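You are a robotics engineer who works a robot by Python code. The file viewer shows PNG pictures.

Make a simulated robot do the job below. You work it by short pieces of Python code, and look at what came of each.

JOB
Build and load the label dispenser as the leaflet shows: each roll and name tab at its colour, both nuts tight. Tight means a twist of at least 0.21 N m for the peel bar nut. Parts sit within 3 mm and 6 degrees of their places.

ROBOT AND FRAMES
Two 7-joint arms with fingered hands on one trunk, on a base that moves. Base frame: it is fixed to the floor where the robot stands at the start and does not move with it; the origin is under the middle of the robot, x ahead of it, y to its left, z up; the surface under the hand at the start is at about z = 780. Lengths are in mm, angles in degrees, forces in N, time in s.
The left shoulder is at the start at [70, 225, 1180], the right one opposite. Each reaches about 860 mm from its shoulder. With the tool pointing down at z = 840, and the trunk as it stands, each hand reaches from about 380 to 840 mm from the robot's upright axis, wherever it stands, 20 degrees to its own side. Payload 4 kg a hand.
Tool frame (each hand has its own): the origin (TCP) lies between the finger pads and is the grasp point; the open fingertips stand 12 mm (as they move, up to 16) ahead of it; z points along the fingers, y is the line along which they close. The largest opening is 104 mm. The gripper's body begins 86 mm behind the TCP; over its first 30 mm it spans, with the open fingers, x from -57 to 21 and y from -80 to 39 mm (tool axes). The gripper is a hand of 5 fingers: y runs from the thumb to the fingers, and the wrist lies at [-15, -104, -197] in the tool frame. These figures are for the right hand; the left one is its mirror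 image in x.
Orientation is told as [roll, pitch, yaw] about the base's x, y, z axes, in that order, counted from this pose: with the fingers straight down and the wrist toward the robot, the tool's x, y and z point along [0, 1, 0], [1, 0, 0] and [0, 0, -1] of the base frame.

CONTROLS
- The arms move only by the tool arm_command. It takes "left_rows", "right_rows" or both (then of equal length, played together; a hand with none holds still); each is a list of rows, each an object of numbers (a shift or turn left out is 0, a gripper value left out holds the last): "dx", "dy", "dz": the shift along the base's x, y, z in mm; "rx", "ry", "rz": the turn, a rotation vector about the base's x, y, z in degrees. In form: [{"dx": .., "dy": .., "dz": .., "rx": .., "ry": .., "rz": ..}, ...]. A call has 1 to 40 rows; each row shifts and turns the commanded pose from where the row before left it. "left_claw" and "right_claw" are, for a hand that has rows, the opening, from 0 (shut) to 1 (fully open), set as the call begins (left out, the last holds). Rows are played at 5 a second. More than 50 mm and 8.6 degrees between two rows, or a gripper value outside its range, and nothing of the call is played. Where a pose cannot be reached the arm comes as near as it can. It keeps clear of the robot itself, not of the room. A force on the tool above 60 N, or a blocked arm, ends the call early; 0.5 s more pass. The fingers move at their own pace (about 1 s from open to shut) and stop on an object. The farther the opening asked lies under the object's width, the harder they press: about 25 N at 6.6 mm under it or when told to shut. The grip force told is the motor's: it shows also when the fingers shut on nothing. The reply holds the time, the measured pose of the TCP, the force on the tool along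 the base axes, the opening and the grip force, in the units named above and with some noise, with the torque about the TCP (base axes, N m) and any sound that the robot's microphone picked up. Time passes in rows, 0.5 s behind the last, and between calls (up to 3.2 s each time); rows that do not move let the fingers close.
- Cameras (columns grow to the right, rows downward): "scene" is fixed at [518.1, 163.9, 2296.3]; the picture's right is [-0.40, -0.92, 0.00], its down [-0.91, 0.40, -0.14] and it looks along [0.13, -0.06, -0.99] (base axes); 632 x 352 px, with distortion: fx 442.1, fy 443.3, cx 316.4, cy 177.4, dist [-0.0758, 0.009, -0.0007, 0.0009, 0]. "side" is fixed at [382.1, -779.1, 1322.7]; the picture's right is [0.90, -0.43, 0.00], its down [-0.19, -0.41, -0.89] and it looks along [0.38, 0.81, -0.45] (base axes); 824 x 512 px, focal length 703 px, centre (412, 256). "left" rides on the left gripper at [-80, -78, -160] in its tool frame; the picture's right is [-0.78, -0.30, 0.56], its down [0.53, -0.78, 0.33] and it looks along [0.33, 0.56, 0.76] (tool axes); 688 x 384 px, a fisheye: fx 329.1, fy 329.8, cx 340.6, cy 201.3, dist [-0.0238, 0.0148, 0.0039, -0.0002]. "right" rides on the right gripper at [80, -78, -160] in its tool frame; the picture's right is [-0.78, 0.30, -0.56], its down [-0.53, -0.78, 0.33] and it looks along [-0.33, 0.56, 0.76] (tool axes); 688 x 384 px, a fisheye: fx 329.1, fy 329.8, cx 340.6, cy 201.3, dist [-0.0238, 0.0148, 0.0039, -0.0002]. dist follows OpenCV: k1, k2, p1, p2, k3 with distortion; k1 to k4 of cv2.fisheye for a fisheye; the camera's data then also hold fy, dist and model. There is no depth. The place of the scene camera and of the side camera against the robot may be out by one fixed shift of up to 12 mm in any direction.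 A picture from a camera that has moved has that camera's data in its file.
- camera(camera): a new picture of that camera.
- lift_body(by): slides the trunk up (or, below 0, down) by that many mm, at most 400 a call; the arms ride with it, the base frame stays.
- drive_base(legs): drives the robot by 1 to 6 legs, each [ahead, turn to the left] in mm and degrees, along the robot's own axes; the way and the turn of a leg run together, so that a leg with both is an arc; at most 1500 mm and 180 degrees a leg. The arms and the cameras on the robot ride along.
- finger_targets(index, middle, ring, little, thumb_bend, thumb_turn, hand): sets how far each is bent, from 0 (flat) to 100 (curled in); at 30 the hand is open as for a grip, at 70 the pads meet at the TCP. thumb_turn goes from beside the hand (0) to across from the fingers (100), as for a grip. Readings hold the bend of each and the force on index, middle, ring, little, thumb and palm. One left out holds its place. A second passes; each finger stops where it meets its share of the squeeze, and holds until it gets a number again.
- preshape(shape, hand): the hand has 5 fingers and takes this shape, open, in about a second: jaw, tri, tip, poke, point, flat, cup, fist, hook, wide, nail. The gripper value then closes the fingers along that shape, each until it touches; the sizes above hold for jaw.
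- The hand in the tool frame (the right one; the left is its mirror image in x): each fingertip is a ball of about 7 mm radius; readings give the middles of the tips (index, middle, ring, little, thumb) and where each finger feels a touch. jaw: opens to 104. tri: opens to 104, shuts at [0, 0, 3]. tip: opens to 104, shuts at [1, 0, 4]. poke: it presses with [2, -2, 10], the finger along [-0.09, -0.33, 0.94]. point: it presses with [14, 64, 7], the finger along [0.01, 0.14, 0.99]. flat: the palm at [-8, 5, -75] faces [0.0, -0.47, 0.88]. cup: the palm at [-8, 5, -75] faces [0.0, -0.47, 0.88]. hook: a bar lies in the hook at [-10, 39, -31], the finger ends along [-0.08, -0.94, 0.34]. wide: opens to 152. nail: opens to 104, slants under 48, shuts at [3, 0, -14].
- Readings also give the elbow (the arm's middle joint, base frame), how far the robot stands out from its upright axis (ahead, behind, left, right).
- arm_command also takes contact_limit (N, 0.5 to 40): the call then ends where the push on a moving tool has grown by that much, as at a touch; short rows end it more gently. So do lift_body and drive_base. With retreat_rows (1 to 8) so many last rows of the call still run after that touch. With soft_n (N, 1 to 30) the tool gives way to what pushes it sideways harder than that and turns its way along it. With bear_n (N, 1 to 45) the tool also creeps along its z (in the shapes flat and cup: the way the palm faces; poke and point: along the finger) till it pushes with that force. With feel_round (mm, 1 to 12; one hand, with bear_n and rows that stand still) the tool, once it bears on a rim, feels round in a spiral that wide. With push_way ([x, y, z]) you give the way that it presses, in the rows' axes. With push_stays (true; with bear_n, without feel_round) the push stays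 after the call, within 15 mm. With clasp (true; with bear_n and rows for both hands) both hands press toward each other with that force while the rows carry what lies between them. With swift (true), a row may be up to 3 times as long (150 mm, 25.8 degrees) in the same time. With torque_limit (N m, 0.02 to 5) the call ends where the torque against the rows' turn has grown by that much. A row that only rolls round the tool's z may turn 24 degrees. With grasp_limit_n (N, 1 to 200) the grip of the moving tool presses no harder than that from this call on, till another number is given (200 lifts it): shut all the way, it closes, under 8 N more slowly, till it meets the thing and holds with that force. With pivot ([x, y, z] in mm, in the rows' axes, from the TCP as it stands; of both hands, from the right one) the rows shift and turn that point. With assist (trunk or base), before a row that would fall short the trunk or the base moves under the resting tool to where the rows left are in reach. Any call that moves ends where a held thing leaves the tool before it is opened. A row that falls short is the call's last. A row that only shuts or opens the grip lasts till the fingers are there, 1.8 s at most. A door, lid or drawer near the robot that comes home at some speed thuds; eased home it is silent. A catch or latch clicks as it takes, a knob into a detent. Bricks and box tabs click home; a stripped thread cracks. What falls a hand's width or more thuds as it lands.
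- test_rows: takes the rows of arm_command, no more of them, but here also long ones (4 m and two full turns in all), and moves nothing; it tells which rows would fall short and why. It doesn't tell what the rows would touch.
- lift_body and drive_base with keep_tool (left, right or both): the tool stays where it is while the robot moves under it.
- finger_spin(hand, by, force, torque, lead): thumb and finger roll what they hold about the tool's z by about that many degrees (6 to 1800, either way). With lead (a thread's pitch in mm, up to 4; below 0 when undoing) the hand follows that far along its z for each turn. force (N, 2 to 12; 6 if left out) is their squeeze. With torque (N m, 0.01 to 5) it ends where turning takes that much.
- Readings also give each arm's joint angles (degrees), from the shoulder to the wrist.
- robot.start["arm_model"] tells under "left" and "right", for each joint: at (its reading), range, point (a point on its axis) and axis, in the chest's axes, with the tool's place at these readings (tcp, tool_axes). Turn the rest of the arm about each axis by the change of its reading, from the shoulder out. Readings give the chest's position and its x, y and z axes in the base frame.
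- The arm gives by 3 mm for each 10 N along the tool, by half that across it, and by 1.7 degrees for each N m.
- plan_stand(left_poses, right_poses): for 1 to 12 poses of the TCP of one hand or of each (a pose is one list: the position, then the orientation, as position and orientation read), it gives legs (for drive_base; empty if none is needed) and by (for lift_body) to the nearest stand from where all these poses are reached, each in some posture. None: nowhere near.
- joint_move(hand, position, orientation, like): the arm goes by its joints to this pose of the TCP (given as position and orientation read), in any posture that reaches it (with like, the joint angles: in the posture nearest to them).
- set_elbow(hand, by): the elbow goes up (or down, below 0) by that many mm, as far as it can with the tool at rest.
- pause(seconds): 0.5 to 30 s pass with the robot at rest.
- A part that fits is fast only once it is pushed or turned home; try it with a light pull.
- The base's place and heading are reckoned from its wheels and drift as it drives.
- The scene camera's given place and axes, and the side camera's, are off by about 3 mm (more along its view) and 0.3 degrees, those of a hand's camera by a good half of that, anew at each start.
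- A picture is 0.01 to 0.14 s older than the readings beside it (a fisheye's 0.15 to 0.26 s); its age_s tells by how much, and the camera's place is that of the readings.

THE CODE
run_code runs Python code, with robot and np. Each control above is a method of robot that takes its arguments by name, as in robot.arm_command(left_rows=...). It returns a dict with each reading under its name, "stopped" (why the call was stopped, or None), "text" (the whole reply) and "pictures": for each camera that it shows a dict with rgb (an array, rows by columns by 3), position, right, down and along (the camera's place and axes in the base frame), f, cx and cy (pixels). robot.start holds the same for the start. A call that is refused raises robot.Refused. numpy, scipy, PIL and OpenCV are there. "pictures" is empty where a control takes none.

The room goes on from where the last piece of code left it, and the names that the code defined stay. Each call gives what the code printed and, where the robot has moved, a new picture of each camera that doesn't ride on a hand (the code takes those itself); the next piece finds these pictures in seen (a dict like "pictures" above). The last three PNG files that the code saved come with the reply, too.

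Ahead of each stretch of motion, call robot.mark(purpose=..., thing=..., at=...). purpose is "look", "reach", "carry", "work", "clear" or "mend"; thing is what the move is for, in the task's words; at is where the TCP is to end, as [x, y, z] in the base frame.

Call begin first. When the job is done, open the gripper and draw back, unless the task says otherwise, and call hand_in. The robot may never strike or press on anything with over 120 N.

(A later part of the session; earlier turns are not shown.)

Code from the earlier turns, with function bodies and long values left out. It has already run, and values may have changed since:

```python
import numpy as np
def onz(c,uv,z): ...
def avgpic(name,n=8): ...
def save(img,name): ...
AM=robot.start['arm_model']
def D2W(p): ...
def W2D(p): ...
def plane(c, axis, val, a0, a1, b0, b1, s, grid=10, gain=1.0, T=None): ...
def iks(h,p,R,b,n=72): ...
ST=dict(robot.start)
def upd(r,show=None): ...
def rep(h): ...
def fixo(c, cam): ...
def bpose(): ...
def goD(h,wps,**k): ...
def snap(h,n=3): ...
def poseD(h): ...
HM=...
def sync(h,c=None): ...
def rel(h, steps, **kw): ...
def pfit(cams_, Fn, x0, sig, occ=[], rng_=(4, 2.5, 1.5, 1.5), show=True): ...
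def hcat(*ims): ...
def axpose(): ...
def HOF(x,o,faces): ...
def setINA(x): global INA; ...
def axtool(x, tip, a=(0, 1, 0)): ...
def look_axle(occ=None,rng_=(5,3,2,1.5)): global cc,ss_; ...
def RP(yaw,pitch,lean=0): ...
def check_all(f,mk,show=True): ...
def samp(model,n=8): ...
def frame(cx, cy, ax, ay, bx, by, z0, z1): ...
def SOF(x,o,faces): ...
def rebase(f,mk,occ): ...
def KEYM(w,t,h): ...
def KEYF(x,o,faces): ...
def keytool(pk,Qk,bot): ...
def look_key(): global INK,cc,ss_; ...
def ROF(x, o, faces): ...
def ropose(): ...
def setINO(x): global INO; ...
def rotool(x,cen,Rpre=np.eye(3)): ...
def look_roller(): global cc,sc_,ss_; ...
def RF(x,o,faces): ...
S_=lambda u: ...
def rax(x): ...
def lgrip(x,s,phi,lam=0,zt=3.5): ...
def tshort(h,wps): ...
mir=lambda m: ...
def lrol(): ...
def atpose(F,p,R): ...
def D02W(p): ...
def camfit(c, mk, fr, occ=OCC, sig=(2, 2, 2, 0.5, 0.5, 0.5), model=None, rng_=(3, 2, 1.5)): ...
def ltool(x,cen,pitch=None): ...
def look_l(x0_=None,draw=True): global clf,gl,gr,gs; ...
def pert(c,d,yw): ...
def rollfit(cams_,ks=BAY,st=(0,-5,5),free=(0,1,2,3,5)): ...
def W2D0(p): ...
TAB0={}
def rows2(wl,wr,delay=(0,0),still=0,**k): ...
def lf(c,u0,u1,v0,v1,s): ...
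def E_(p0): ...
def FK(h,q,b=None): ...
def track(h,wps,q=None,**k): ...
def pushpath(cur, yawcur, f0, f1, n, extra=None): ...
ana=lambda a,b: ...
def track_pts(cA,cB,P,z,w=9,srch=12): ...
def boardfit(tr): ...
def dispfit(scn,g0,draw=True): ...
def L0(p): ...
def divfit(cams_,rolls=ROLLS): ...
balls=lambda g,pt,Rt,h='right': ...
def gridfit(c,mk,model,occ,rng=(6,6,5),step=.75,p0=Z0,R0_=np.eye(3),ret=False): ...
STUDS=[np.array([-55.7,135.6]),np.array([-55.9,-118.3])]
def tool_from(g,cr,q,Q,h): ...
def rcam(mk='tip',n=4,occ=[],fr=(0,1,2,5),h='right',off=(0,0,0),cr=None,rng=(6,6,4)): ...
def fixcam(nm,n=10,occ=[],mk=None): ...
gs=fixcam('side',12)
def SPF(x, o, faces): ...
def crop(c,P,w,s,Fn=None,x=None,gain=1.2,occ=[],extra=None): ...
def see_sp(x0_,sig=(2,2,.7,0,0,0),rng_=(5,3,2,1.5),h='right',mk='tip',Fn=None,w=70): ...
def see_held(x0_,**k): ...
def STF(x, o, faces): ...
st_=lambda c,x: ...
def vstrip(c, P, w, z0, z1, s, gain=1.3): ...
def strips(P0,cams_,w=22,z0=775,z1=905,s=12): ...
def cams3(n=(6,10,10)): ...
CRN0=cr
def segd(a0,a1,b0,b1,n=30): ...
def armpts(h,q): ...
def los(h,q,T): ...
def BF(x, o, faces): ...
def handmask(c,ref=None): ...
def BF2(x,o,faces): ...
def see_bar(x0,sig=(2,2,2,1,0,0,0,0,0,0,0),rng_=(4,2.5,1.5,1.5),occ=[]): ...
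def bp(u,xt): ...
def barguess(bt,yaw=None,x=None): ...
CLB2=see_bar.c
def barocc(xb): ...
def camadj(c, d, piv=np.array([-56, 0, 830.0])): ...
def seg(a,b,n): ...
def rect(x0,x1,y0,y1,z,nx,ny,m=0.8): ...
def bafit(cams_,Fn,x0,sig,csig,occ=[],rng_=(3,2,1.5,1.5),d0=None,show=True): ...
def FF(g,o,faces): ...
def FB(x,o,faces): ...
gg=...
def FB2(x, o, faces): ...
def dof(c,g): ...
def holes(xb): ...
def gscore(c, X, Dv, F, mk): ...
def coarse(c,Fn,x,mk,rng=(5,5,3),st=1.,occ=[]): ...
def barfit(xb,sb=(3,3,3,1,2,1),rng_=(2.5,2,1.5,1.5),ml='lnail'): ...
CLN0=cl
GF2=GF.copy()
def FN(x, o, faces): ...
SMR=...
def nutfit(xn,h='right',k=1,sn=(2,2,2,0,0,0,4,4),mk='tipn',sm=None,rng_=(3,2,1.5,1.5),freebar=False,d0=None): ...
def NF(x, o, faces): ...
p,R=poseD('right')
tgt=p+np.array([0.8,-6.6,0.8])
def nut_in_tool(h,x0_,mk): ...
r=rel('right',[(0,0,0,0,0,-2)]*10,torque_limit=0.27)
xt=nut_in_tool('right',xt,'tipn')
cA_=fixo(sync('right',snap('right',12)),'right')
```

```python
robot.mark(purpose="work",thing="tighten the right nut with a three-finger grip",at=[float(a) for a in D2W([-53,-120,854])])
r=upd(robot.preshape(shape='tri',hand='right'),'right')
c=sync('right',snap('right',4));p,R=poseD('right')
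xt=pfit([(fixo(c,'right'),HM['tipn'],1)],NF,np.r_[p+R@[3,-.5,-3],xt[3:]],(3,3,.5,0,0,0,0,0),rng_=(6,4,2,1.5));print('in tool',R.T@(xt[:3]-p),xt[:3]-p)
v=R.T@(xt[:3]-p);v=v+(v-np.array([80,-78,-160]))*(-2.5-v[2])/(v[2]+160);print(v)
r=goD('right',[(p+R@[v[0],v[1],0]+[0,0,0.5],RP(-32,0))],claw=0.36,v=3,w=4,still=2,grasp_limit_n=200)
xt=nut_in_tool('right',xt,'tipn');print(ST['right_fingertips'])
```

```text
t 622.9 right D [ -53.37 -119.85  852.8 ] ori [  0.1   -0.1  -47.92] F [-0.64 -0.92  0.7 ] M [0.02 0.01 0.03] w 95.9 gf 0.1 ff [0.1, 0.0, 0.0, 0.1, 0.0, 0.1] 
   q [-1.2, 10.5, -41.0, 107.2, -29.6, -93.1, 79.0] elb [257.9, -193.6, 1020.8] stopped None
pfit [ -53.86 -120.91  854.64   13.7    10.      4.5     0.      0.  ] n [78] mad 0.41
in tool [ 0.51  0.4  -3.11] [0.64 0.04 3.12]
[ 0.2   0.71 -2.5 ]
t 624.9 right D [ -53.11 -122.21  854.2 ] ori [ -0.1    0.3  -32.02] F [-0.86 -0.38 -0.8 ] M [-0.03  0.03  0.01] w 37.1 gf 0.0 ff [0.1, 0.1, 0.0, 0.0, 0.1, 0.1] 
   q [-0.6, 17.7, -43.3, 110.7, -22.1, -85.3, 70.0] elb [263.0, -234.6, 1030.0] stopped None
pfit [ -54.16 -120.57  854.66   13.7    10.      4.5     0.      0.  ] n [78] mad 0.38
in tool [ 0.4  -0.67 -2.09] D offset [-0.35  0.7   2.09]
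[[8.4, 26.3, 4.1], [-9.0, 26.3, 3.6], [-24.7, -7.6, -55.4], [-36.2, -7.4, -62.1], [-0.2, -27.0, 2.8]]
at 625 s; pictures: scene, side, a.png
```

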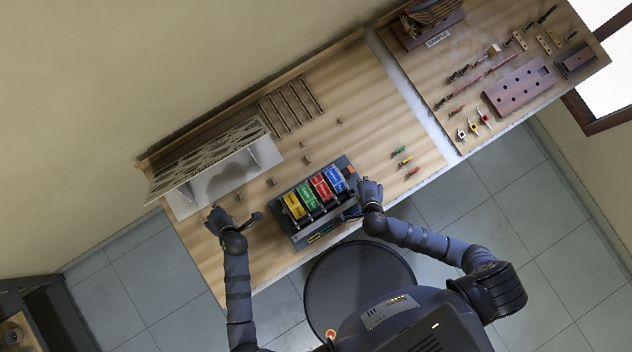

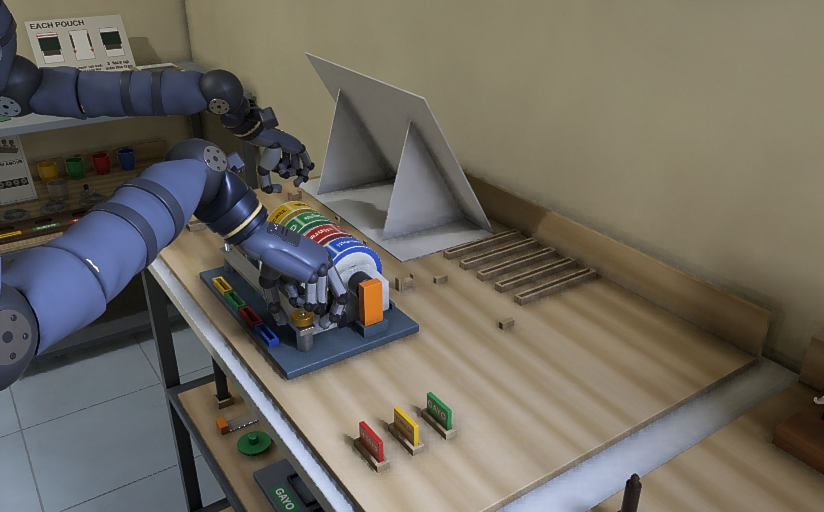

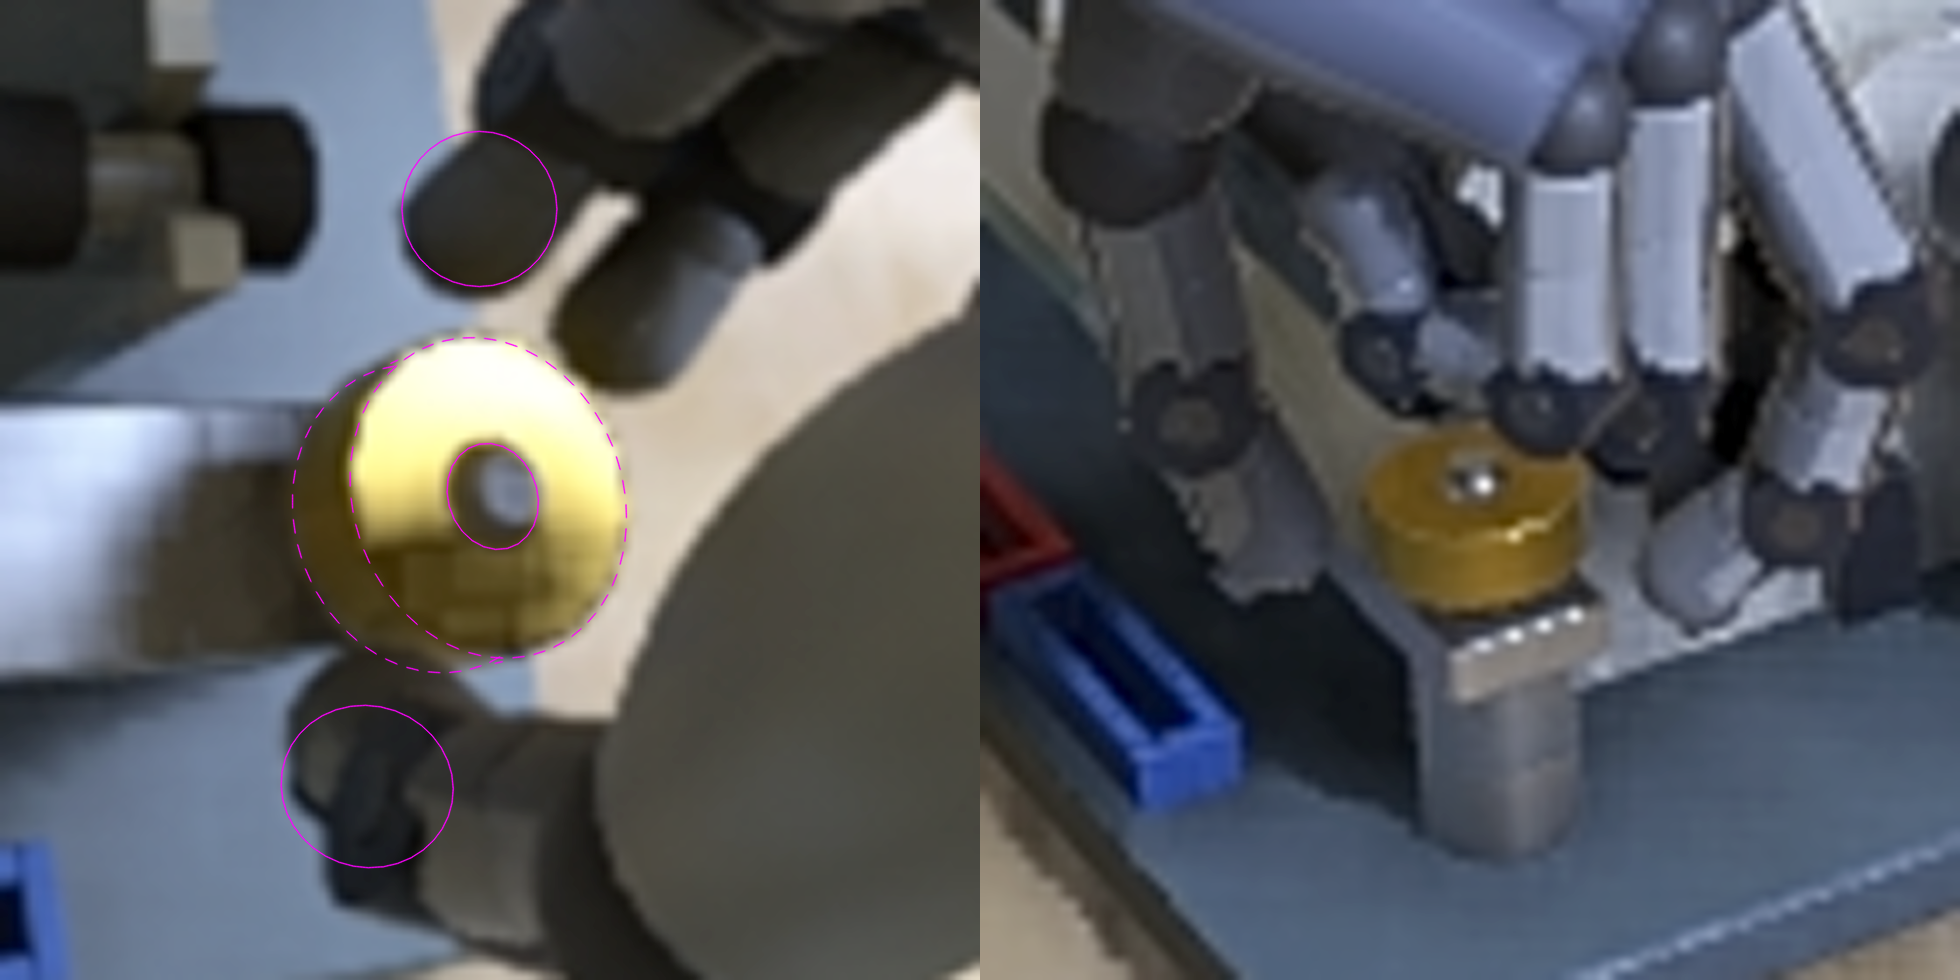

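```python
def snd(r): return {k:v for k,v in r.items() if k not in robot.start and not any(s in k for s in('touch','mean force','joints allow','stopped in'))}
r=rel('right',[(-0.3,0.4,-0.6)]+[(0,0,0)]*3,claw=0,grasp_limit_n=24);print(r.get('right_touch'),ST['right_fingertips'],r.get('right_mean force'))
for i in range(4):
    r=rel('right',[(0,0,0,0,0,-1.5)]*4,torque_limit=max(0.06,0.27-max(0,ST['right_moment'][2]) if i else .27));print('  ',r.get('right_touch'),snd(r))
    if ST['right_moment'][2]>0.25 or np.hypot(*ST['right_ft_force'][:2])>10: break
xt=nut_in_tool('right',xt,'tipn')
```

```text
t 626.8 right D [ -53.43 -123.08  852.4 ] ori [ -0.3    0.2  -32.32] F [-0.79 -3.32  0.1 ] M [ 0.   -0.04 -0.04] w 15.9 gf 24.4 ff [12.9, 10.0, 0.0, 0.0, 20.0, 0.1] 
   q [-0.7, 17.8, -43.3, 110.5, -22.3, -85.2, 70.2] elb [262.0, -235.5, 1029.2] stopped None
[[8.6, 9.2, 3.5], [-7.4, 6.9, 3.6], None, None, [1.0, -14.3, 2.0]] [[9.7, 13.2, 4.2], [-9.1, 10.7, 3.0], [-24.3, -6.9, -60.4], [-35.6, -7.2, -67.1], [-0.6, -18.8, 1.4]] [0.14, -3.38, 0.29]
t 628.0 right D [ -53.29 -121.38  853.2 ] ori [ -0.2    0.2  -38.12] F [ 2.04 -4.04 -0.8 ] M [-0.04 -0.07  0.05] w 15.8 gf 24.1 ff [13.5, 15.9, 0.0, 0.0, 19.4, 0.0] 
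   q [-1.1, 15.0, -42.3, 109.4, -25.2, -88.3, 73.4] elb [258.4, -221.0, 1022.9] stopped None
   [[6.9, 10.3, 3.8], [-6.6, 8.1, 4.2], None, None, [-1.1, -14.1, 1.8]] {}
t 629.1 right D [ -52.86 -121.24  853.1 ] ori [ -0.2   -0.1  -43.82] F [-0.96 -2.39  2.3 ] M [-0.06 -0.03  0.16] w 15.0 gf 24.1 ff [13.4, 17.1, 0.0, 0.1, 22.4, 0.1] 
   q [-1.1, 12.2, -41.5, 107.8, -28.0, -91.0, 76.6] elb [258.9, -203.3, 1021.3] stopped None
   [[7.2, 9.7, 3.8], [-6.3, 9.4, 4.2], None, None, [-1.8, -15.9, 1.7]] {}
t 631.1 right D [ -53.49 -123.47  852.3 ] ori [ -0.4    0.   -49.12] F [-2.64 -3.55  3.  ] M [ 0.   -0.06  0.3 ] w 15.0 gf 24.1 ff [18.5, 8.5, 0.0, 0.1, 25.7, 0.1] 
   q [-0.7, 10.5, -41.1, 106.8, -29.5, -94.2, 79.9] elb [261.5, -197.3, 1019.5] stopped stopped in row 4 (right hand): the torque grew by the amount asked; the commanded pose is now the measured one
   [[5.0, 11.0, 4.3], [-5.6, 8.4, 3.7], None, None, [-0.8, -15.4, 1.3]] {}
pfit [ -54.52 -121.21  853.81   13.7    10.      4.5     0.      0.  ] n [75] mad 0.46
in tool [ 2.32 -1.57 -2.1 ] D offset [0.73 2.72 2.08]
at 631 s; pictures: scene, side, a.png
```

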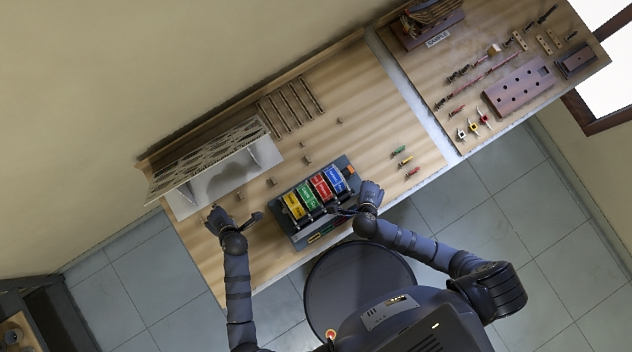

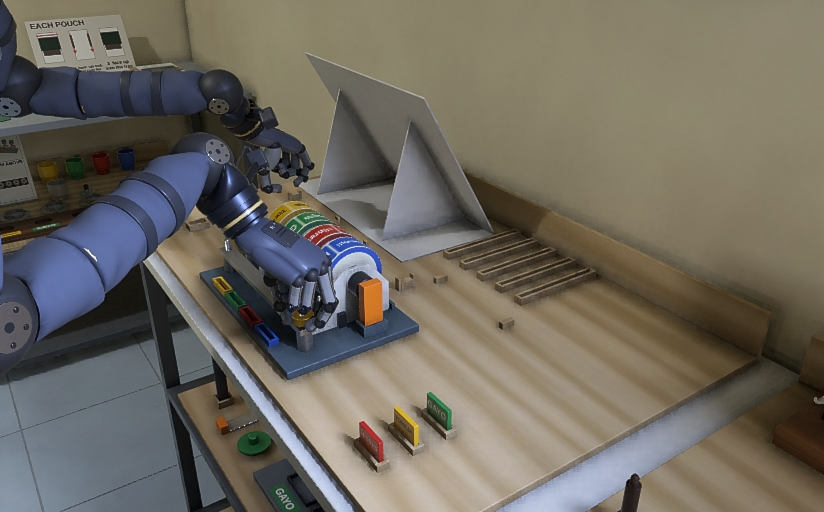

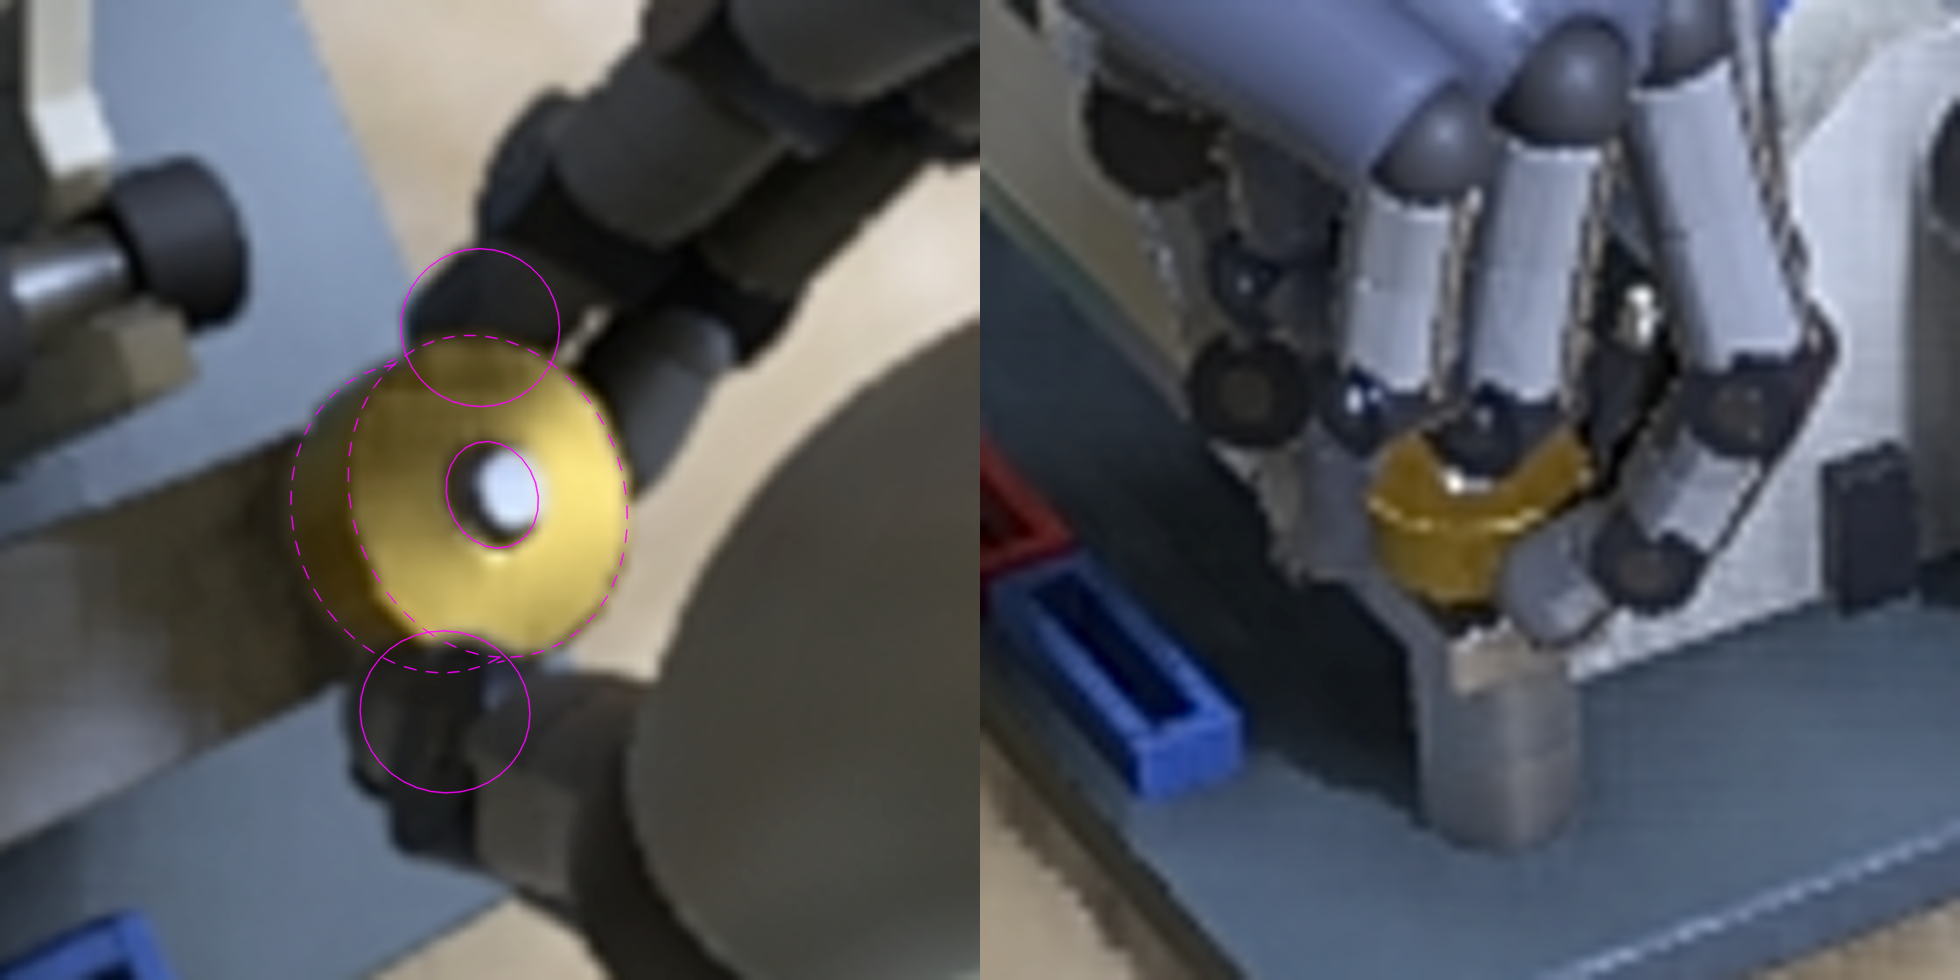

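```python
M=[]
for i in range(2):
    r=upd(robot.pause(seconds=0.5));M.append(r['right_moment']);print(r['right_moment'],r.get('right_mean force'),r['right_finger forces'],r.get('right_touch'),snd(r))
print(np.mean(M,0))
```

```text
[0.03, 0.03, 0.29] [-1.59, -3.51, 0.87] [18.1, 8.1, 0.1, 0.0, 25.2, 0.0] [[5.3, 11.3, 4.2], [-4.5, 7.9, 2.6], None, None, [1.4, -15.2, 2.0]] {}
[0.0, -0.01, 0.27] [-1.55, -2.98, 1.07] [18.0, 8.1, 0.0, 0.0, 25.0, 0.1] [[5.2, 11.1, 3.4], [-5.2, 8.2, 3.3], None, None, [0.7, -14.5, 2.4]] {}
[0.01 0.01 0.28]
at 632 s; pictures: scene, side
```

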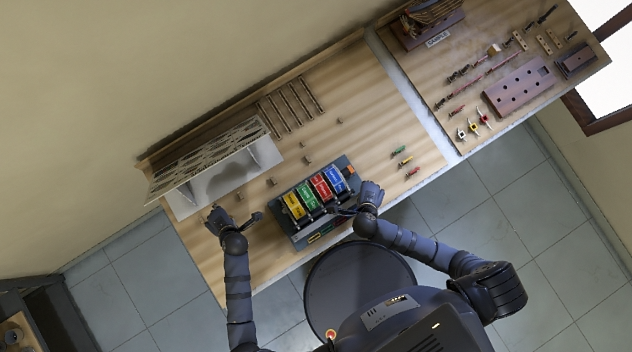

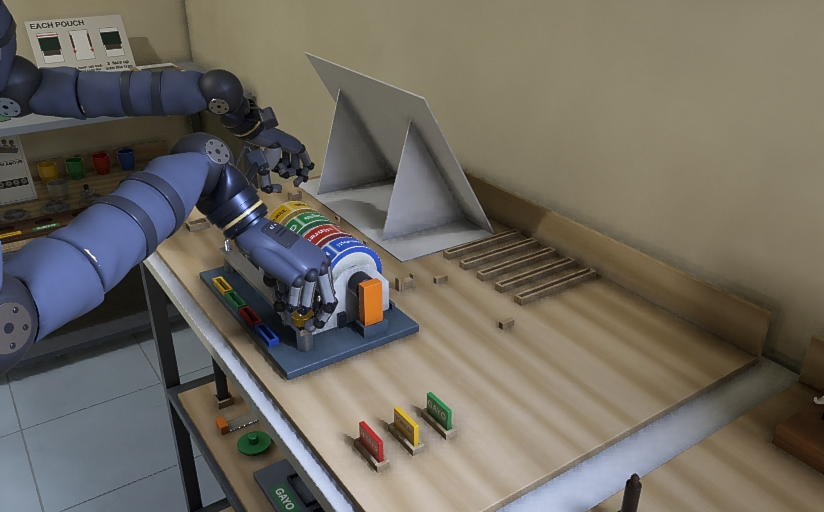

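```python
print(TAB0)
TG,TY,TR=[L0([x_+2.6,-349.5,823.3]) for x_ in(10.6,-33.8,-77.9)];print(TG,TY,TR)
# the tabs as the right camera saw them from its waiting place
print([W2D(onz(gg[1],np.array(u)/2.5,823.3)).round(1) for u in((712,613),(724,712),(728,813),(802,811))])
HY=[GF2[11]+k*GF2[12] for k in(1.5,.5,-.5,-1.5)];print(HY,GF2[10])
np.set_printoptions(suppress=True,precision=1)
for T,y in [([TY[0],TY[1],870],0),([TY[0],TY[1],900],0),([TY[0],TY[1],960],0),([TG[0],TG[1],870],0),([TR[0],TR[1],870],0)]:
    q=track('right',[([-53,-125,890],RP(-45,0)),(T,RP(y,0))])[-1];P,p=armpts('right',q)
    print(np.round(T),y,q.round(0),'elbow',P[3].round(0),'los',np.round([los('right',q,np.r_[s,850]) for s in STUDS]))
rgr=np.array(AM['right']['range'])
for h,y in(('right',HY[0]),('right',HY[1]),('right',HY[2]),('left',HY[3])):
    Q,d,El=iks(h,D2W([-86,y,835]),RP(0,0),bpose(),n=96);Q=(Q+180)%360-180;mg=np.minimum(Q-rgr[:,0],rgr[:,1]-Q).min(1);i=np.argmax(mg-1e3*(abs(Q[:,4])>90));print(h,y,Q[i].round(0),mg[i].round(0),armpts(h,Q[i])[0][3].round(0))
np.set_printoptions(suppress=True,precision=2)
```

```text
{'green': [array([  11.41, -329.76,  823.64]), array([   9.79, -369.96,  823.44])], 'yellow': [array([ -32.87, -329.1 ,  823.13]), array([ -34.7 , -369.65,  823.4 ])], 'red': [array([ -76.92, -328.19,  823.33]), array([ -78.92, -369.63,  823.17])]}
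[  13.88 -323.05  823.3 ] [ -30.52 -323.47  823.3 ] [ -74.62 -323.88  823.3 ]
[array([   9.3, -309.1,  823.3]), array([ -35.8, -314. ,  823.3]), array([ -81.3, -314.1,  823.3]), array([ -81.5, -352.5,  823.3])]
[np.float64(85.9475023906171), np.float64(33.38972939870418), np.float64(-19.168043593208743), np.float64(-71.72581658512166)] -86.32488683755761
[ -31. -323.  870.] 0 [  1.  58. -33. 108.  26. -43.  38.] elbow [-408. -454. 1161.] los [-44.  11.]
[ -31. -323.  900.] 0 [ -0.  59. -29. 112.  29. -47.  37.] elbow [-411. -460. 1170.] los [-32.  29.]
[ -31. -323.  960.] 0 [ -1.  63. -21. 120.  35. -55.  35.] elbow [-415. -470. 1188.] los [ 8. 66.]
[  14. -323.  870.] 0 [  9.  52. -35. 101.  30. -45.  32.] elbow [-375. -439. 1141.] los [-42.  12.]
[ -75. -324.  870.] 0 [ -7.  64. -32. 113.  19. -40.  47.] elbow [-433. -469. 1190.] los [-39. -24.]
right 85.9475023906171 [ 22.   9. -83.  98. -13. -83.  78.] 32.0 [-273. -228. 1042.]
right 33.38972939870418 [ 10.  15. -69. 105. -18. -77.  65.] 38.0 [-337. -256. 1029.]
right -19.168043593208743 [  47.   24. -110.  110.    1.  -79.  102.] 34.0 [-187. -328. 1133.]
left -71.72581658512166 [ 16.   3. -74.  92. -21. -88.  81.] 26.0 [-240.  250. 1030.]
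at 632 s; pictures: none, as the robot has not moved
```

```python
robot.mark(purpose="clear",thing="right nut",at=[float(a) for a in D2W([-31,-322,960])])
r=rel('right',[(0,0,0),(0,0,0),(0,0,5),(0,-1,14),(-1,-4,22)],claw=0.34,grasp_limit_n=8)
r=goD('right',[([-50,-170,925],RP(-35,0)),([-32,-322,965],RP(0,0))])
robot.mark(purpose="reach",thing="left nut",at=[float(a) for a in D2W([120,295,807])])
r=upd(robot.preshape(shape='tip',hand='left'),'left')
HM['ltip']=mir(HM['tip'])
c=fixo(sync('left',snap('left',8)),'left');p,R=poseD('left')
x1=pfit([(c,HM['ltip'],1)],NF,[120,294.7,808.8,13.7,10,4.5,0,0],(4,4,0,0,0,0,0,0),rng_=(6,4,2,1.5))
x1b=pfit([(c,HM['ltip'],1),(CLB2,None,1),(CLN0,None,0.3)],NF,x1,(4,4,3,0,0,0,0,0),rng_=(3,2,1.5));print(p,R.T@(x1[:3]-p))
cr=fixo(sync('right',snap('right',8)),'right');CRT0=cr
save(hcat(crop(c,x1[:3],60,8,NF,x1,extra=balls(c,p,R,'left')),crop(cr,[-32,-330,820],120,4)),'a.png')
```

```text
t 634.4 right D [ -54.78 -127.43  893.4 ] ori [ -0.2    0.   -49.62] F [ 0.69 -0.1  -0.3 ] M [-0.01 -0.02 -0.03] w 37.9 gf 0.0 ff [0.1, 0.0, 0.1, 0.0, 0.1, 0.0] 
   q [0.0, 10.3, -39.9, 113.9, -29.4, -100.7, 75.5] elb [266.7, -195.1, 1019.7] stopped None
t 636.6 right D [ -30.46 -322.5   965.4 ] ori [0.   0.   0.08] F [-0.76  0.31  0.4 ] M [-0.   -0.01 -0.02] w 37.9 gf 0.0 ff [0.1, 0.0, 0.1, 0.0, 0.0, 0.1] 
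   q [-3.6, 59.4, -16.2, 120.6, 35.1, -57.3, 32.0] elb [263.0, -428.2, 1173.5] stopped None
t 637.5 left D [121.27 294.53 844.9 ] ori [-0.1   0.2  12.18] F [ 0.27 -0.24 -0.7 ] M [ 0.01 -0.    0.  ] w 90.5 gf 0.1 ff [0.0, 0.0, 0.0, 0.0, 0.0, 0.0] 
   q [5.8, 31.0, -20.4, 94.6, 5.3, -61.7, 46.4] elb [287.7, 465.6, 1064.6] stopped None
pfit [120.72 293.18 808.8   13.7   10.     4.5    0.     0.  ] n [88] mad 0.46
pfit [121.62 294.59 806.17  13.7   10.     4.5    0.     0.  ] n [88, 82, 77] mad 0.34
[120.99 293.53 844.42] [-0.2  -0.25 35.62]
at 640 s; pictures: scene, side, a.png
```

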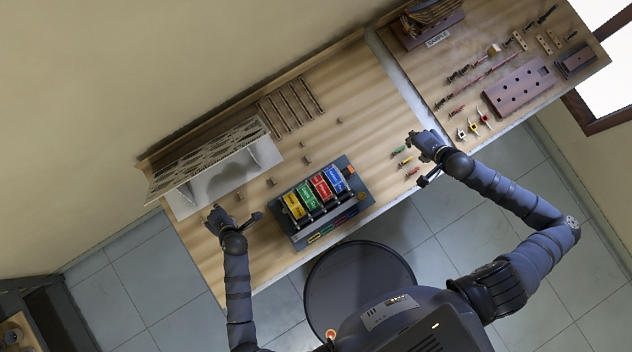

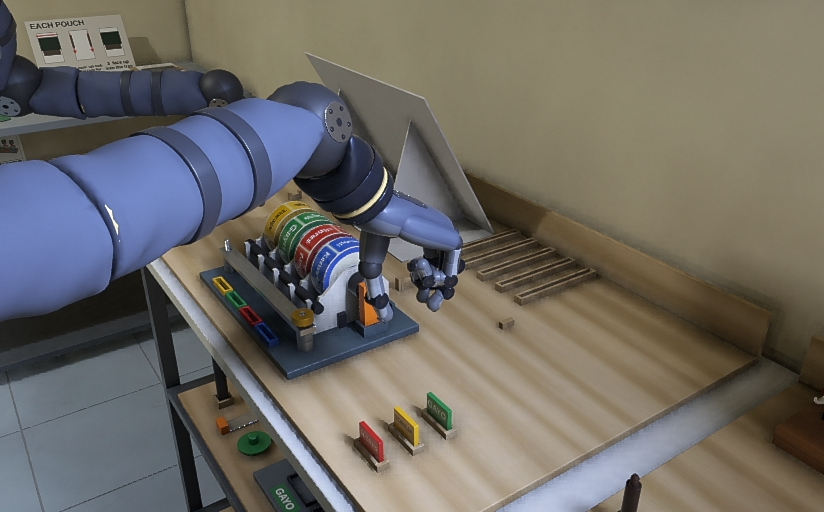

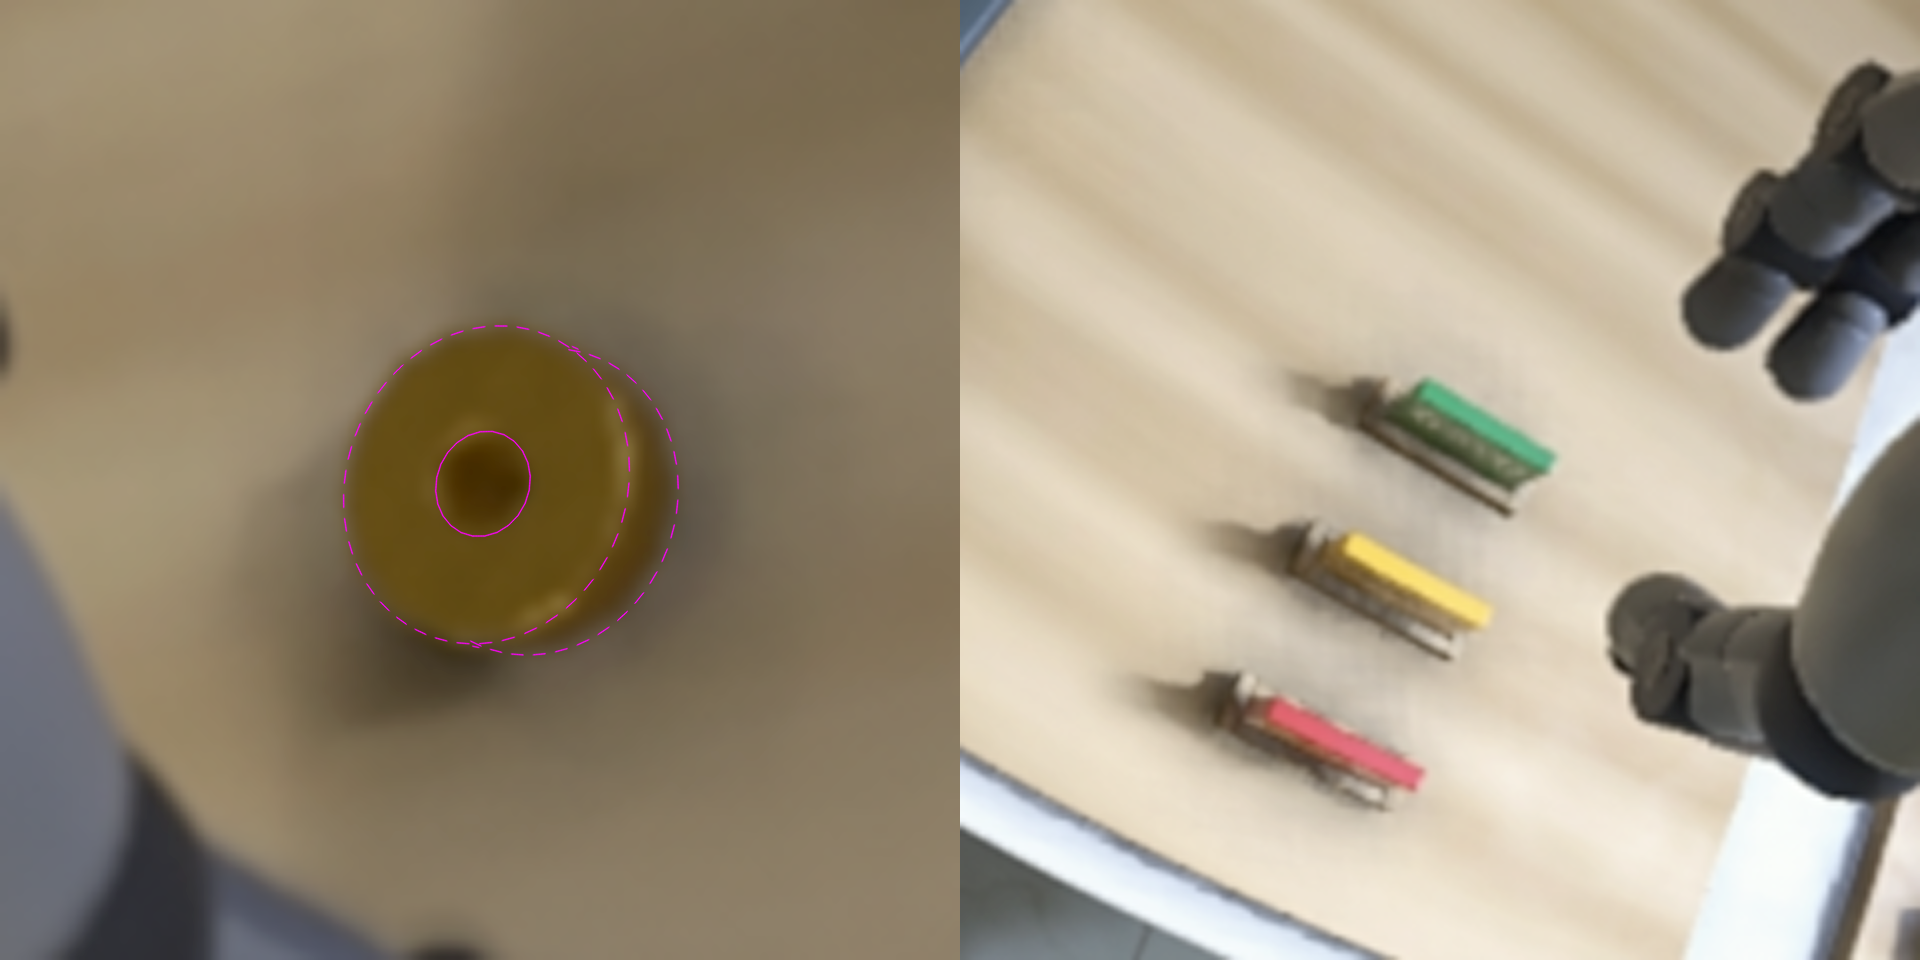

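```python
print(SMR.shape, SMR.dtype, SMR.sum())
rep('left');rep('right')
c=fixo(sync('left',snap('left',8)),'left');p,R=poseD('left')
xn0=np.r_[121,294,807,13.7,10,4.5,0,0]
xt=pfit([(c,HM['ltip'],1)],NF,xn0,(3,3,2,0,0,0,0,0),rng_=(6,4,2,1.5));print(xt,'in tool',R.T@(xt[:3]-p),'D offset',xt[:3]-p)
sd=dict(gs);sd['rgb']=avgpic('side',8)['rgb']
save(hcat(crop(c,xt[:3],90,5,NF,xt,extra=balls(c,p,R,'left')),crop(sd,[-55,130,850],75,6)),'a.png')
save(c['rgb'],'b.png')
```

```text
(14, 2) int64 6748
t 637.5 left D [120.99 293.53 844.42] ori [-0.14  0.13 12.21] F [ 0.27 -0.24 -0.7 ] M [ 0.01 -0.    0.  ] w 90.5 gf 0.1 ff [0.0, 0.0, 0.0, 0.0, 0.0, 0.0] 
   q [5.8, 31.0, -20.4, 94.6, 5.3, -61.7, 46.4] elb [287.7, 465.6, 1064.6] stopped None
t 637.5 right D [ -32.62 -321.62  963.36] ori [ 0.   -0.06 -0.07] F [ 0.17  0.48 -0.7 ] M [-0.   -0.01 -0.01] w 37.9 gf 0.1 ff [0.1, 0.1, 0.0, 0.0, 0.0, 0.0] 
   q [-3.7, 59.3, -16.2, 120.6, 35.0, -57.3, 32.1] elb [263.0, -428.2, 1173.5] stopped None
pfit [121.49 294.31 806.57  13.7   10.     4.5    0.     0.  ] n [88] mad 0.36
[121.49 294.31 806.57  13.7   10.     4.5    0.     0.  ] in tool [ 0.75  0.75 37.84] D offset [  0.51   0.78 -37.85]
at 644 s; pictures: a.png, b.png
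```

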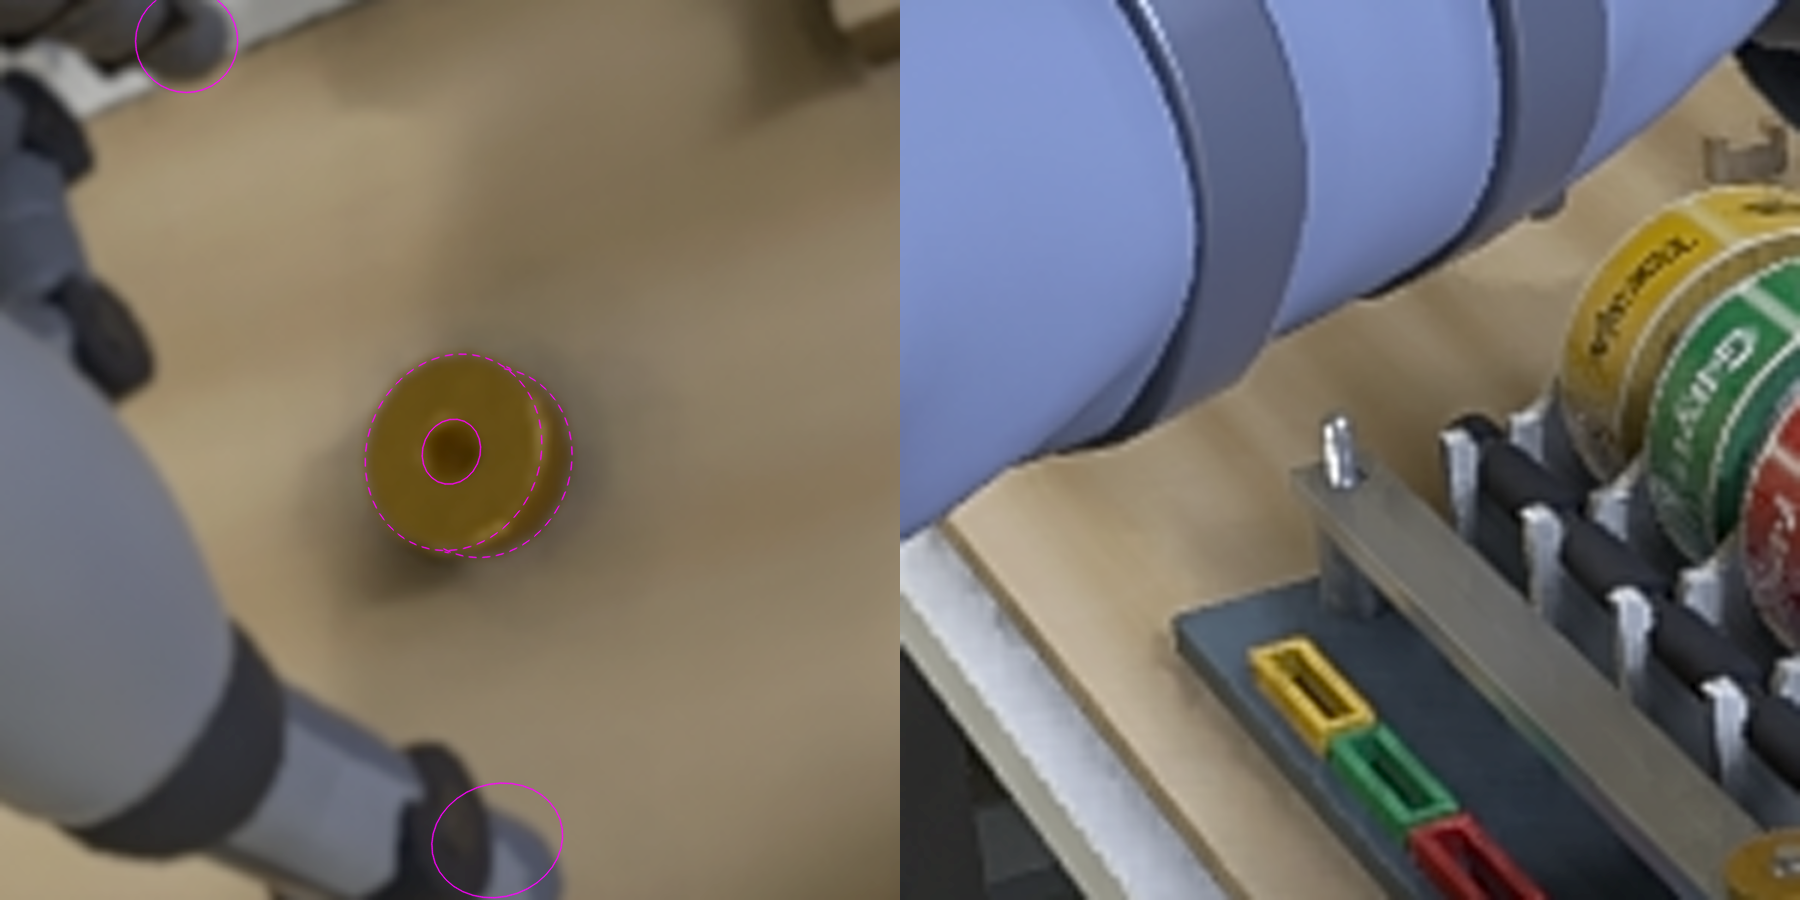

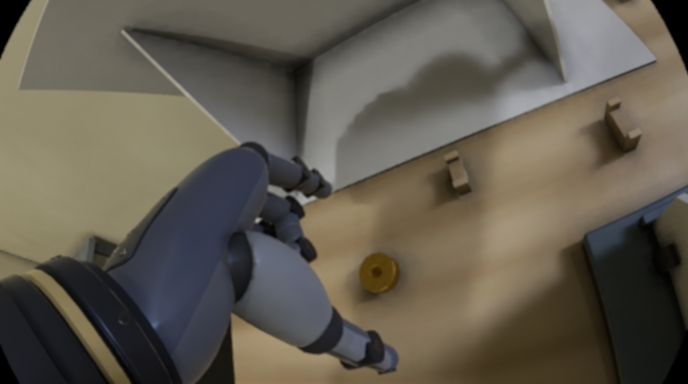

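```python
robot.mark(purpose='reach',thing='left nut',at=D2W([121.3,294.3,805.5]).tolist())
r=rel('left',[(0.1,0.3,-4),(0.1,0.3,-6),(0,0.2,-7),(0,0,-7),(0,0,-6),(0,0,-4),(0,0,-3),(0,0,-1.5),(0,0,0)],claw=0.44,contact_limit=3)
print(snd(r))
xt=nut_in_tool('left',xn0,'ltip')
```

```text
t 645.9 left D [120.26 295.28 807.  ] ori [-0.1   0.2  12.18] F [-0.48 -0.54  0.9 ] M [0.02 0.02 0.02] w 45.9 gf 0.0 ff [0.0, 0.0, 0.1, 0.0, 0.1, 0.0] 
   q [5.6, 28.6, -21.3, 87.8, 2.8, -55.5, 46.9] elb [291.3, 454.3, 1055.1] stopped None
{}
pfit [122.34 296.77 803.41  13.7   10.     4.5    0.     0.  ] n [77] mad 0.38
in tool [1.63 2.61 3.35] D offset [ 2.2   2.14 -3.36]
at 646 s; pictures: scene, side, a.png
```

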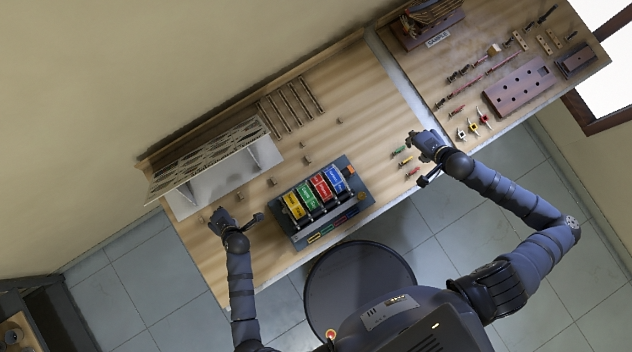

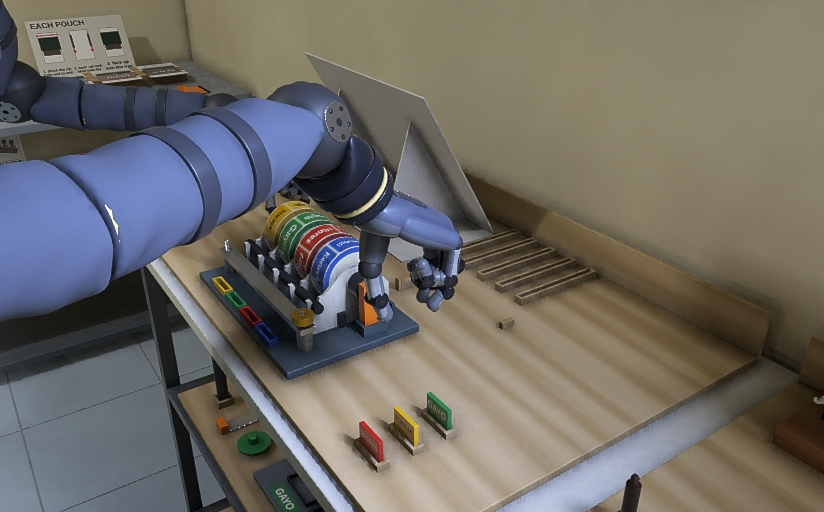

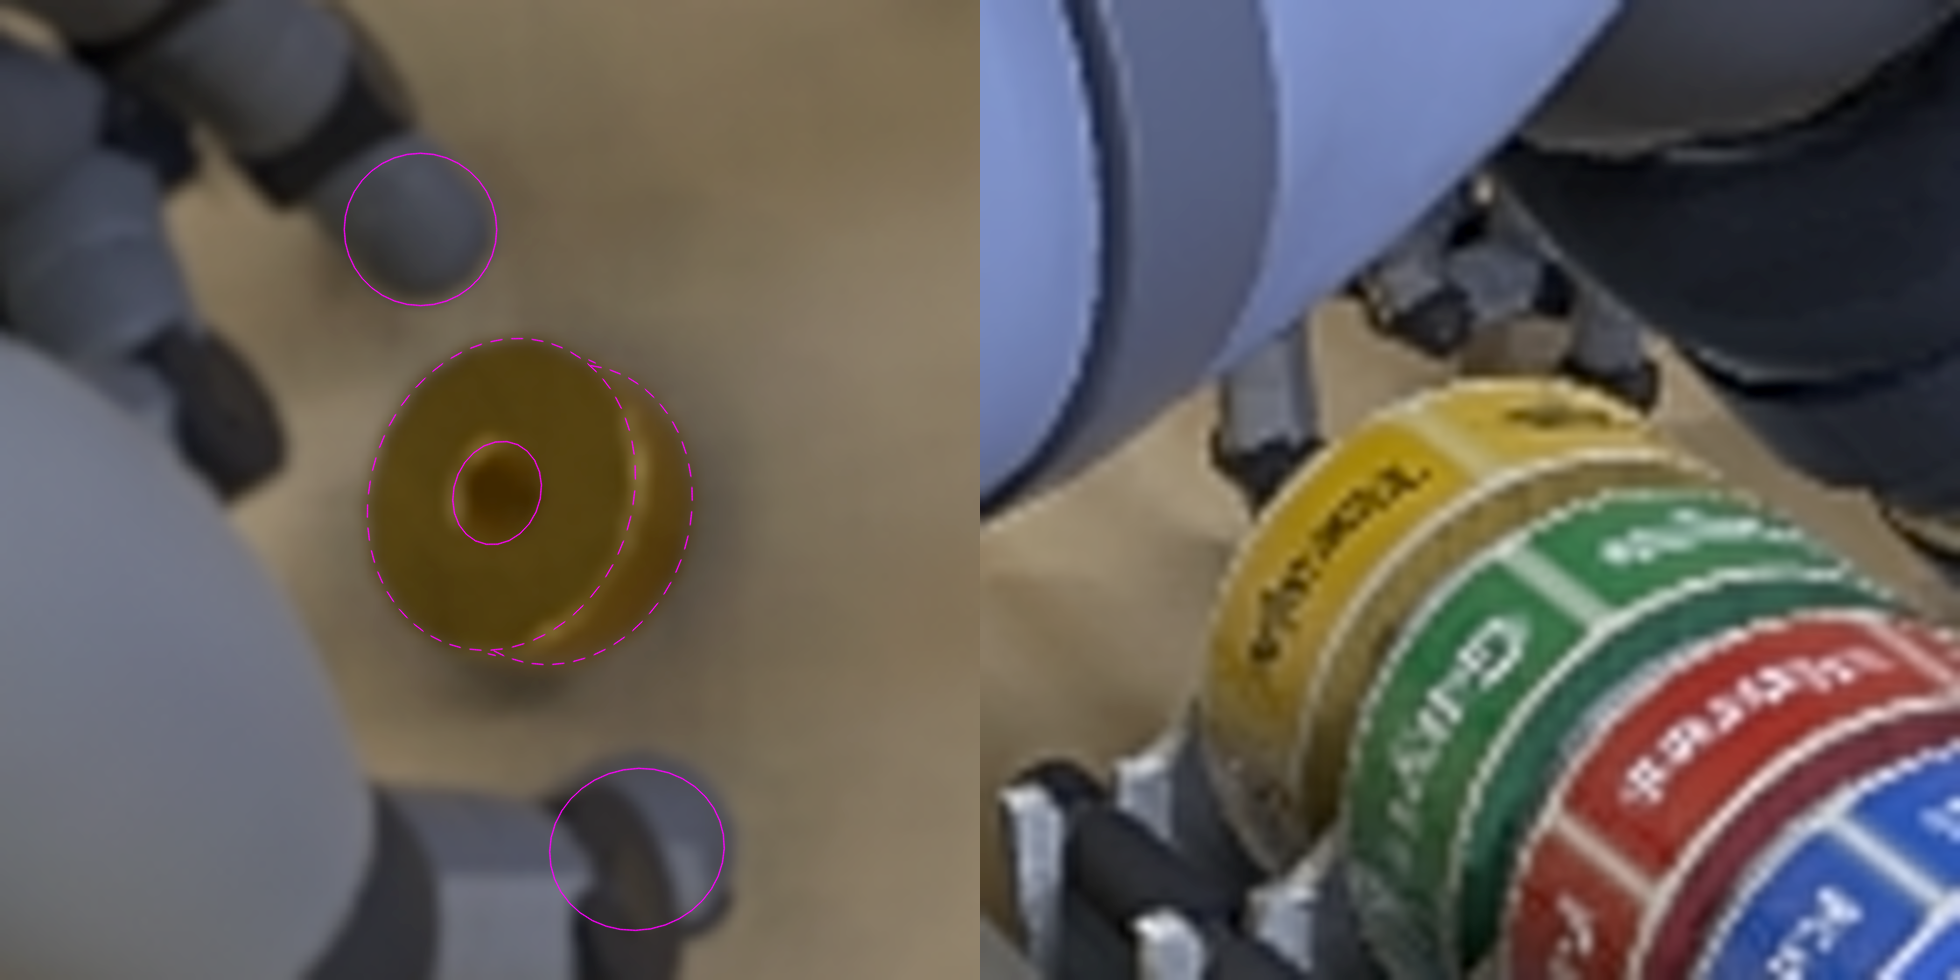

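```python
r=rel('left',[(0.3,0.5,-1.5),(0.3,0.4,-1.2),(0.2,0,-1),(0,0,-0.8),(0,0,0)],contact_limit=2)
print(snd(r));print(ST['left_fingertips'])
xt=nut_in_tool('left',xn0,'ltip')
```

```text
t 647.3 left D [121.64 294.98 803.6 ] ori [-0.1   0.2  12.18] F [ 0.24  0.27 -0.4 ] M [ 0.02 -0.01 -0.02] w 46.5 gf 0.1 ff [0.1, 0.0, 0.0, 0.0, 0.1, 0.1] 
   q [5.8, 28.5, -21.3, 86.9, 2.8, -54.9, 46.8] elb [293.5, 451.5, 1058.6] stopped stopped in row 5 (left hand): the force on the tool changed by as much as was asked; the commanded pose now lies on the row's line, as far along as the tool got
{}
[[0.5, 30.0, 4.1], [9.7, -4.3, -47.0], [24.8, -6.8, -55.5], [36.1, -7.8, -62.9], [-0.3, -29.1, 2.7]]
pfit [123.53 294.98 806.31  13.7   10.     4.5    0.     0.  ] n [75] mad 0.34
in tool [-0.17  0.55 -1.98] D offset [ 0.58 -0.04  1.98]
at 647 s; pictures: scene, side, a.png
```

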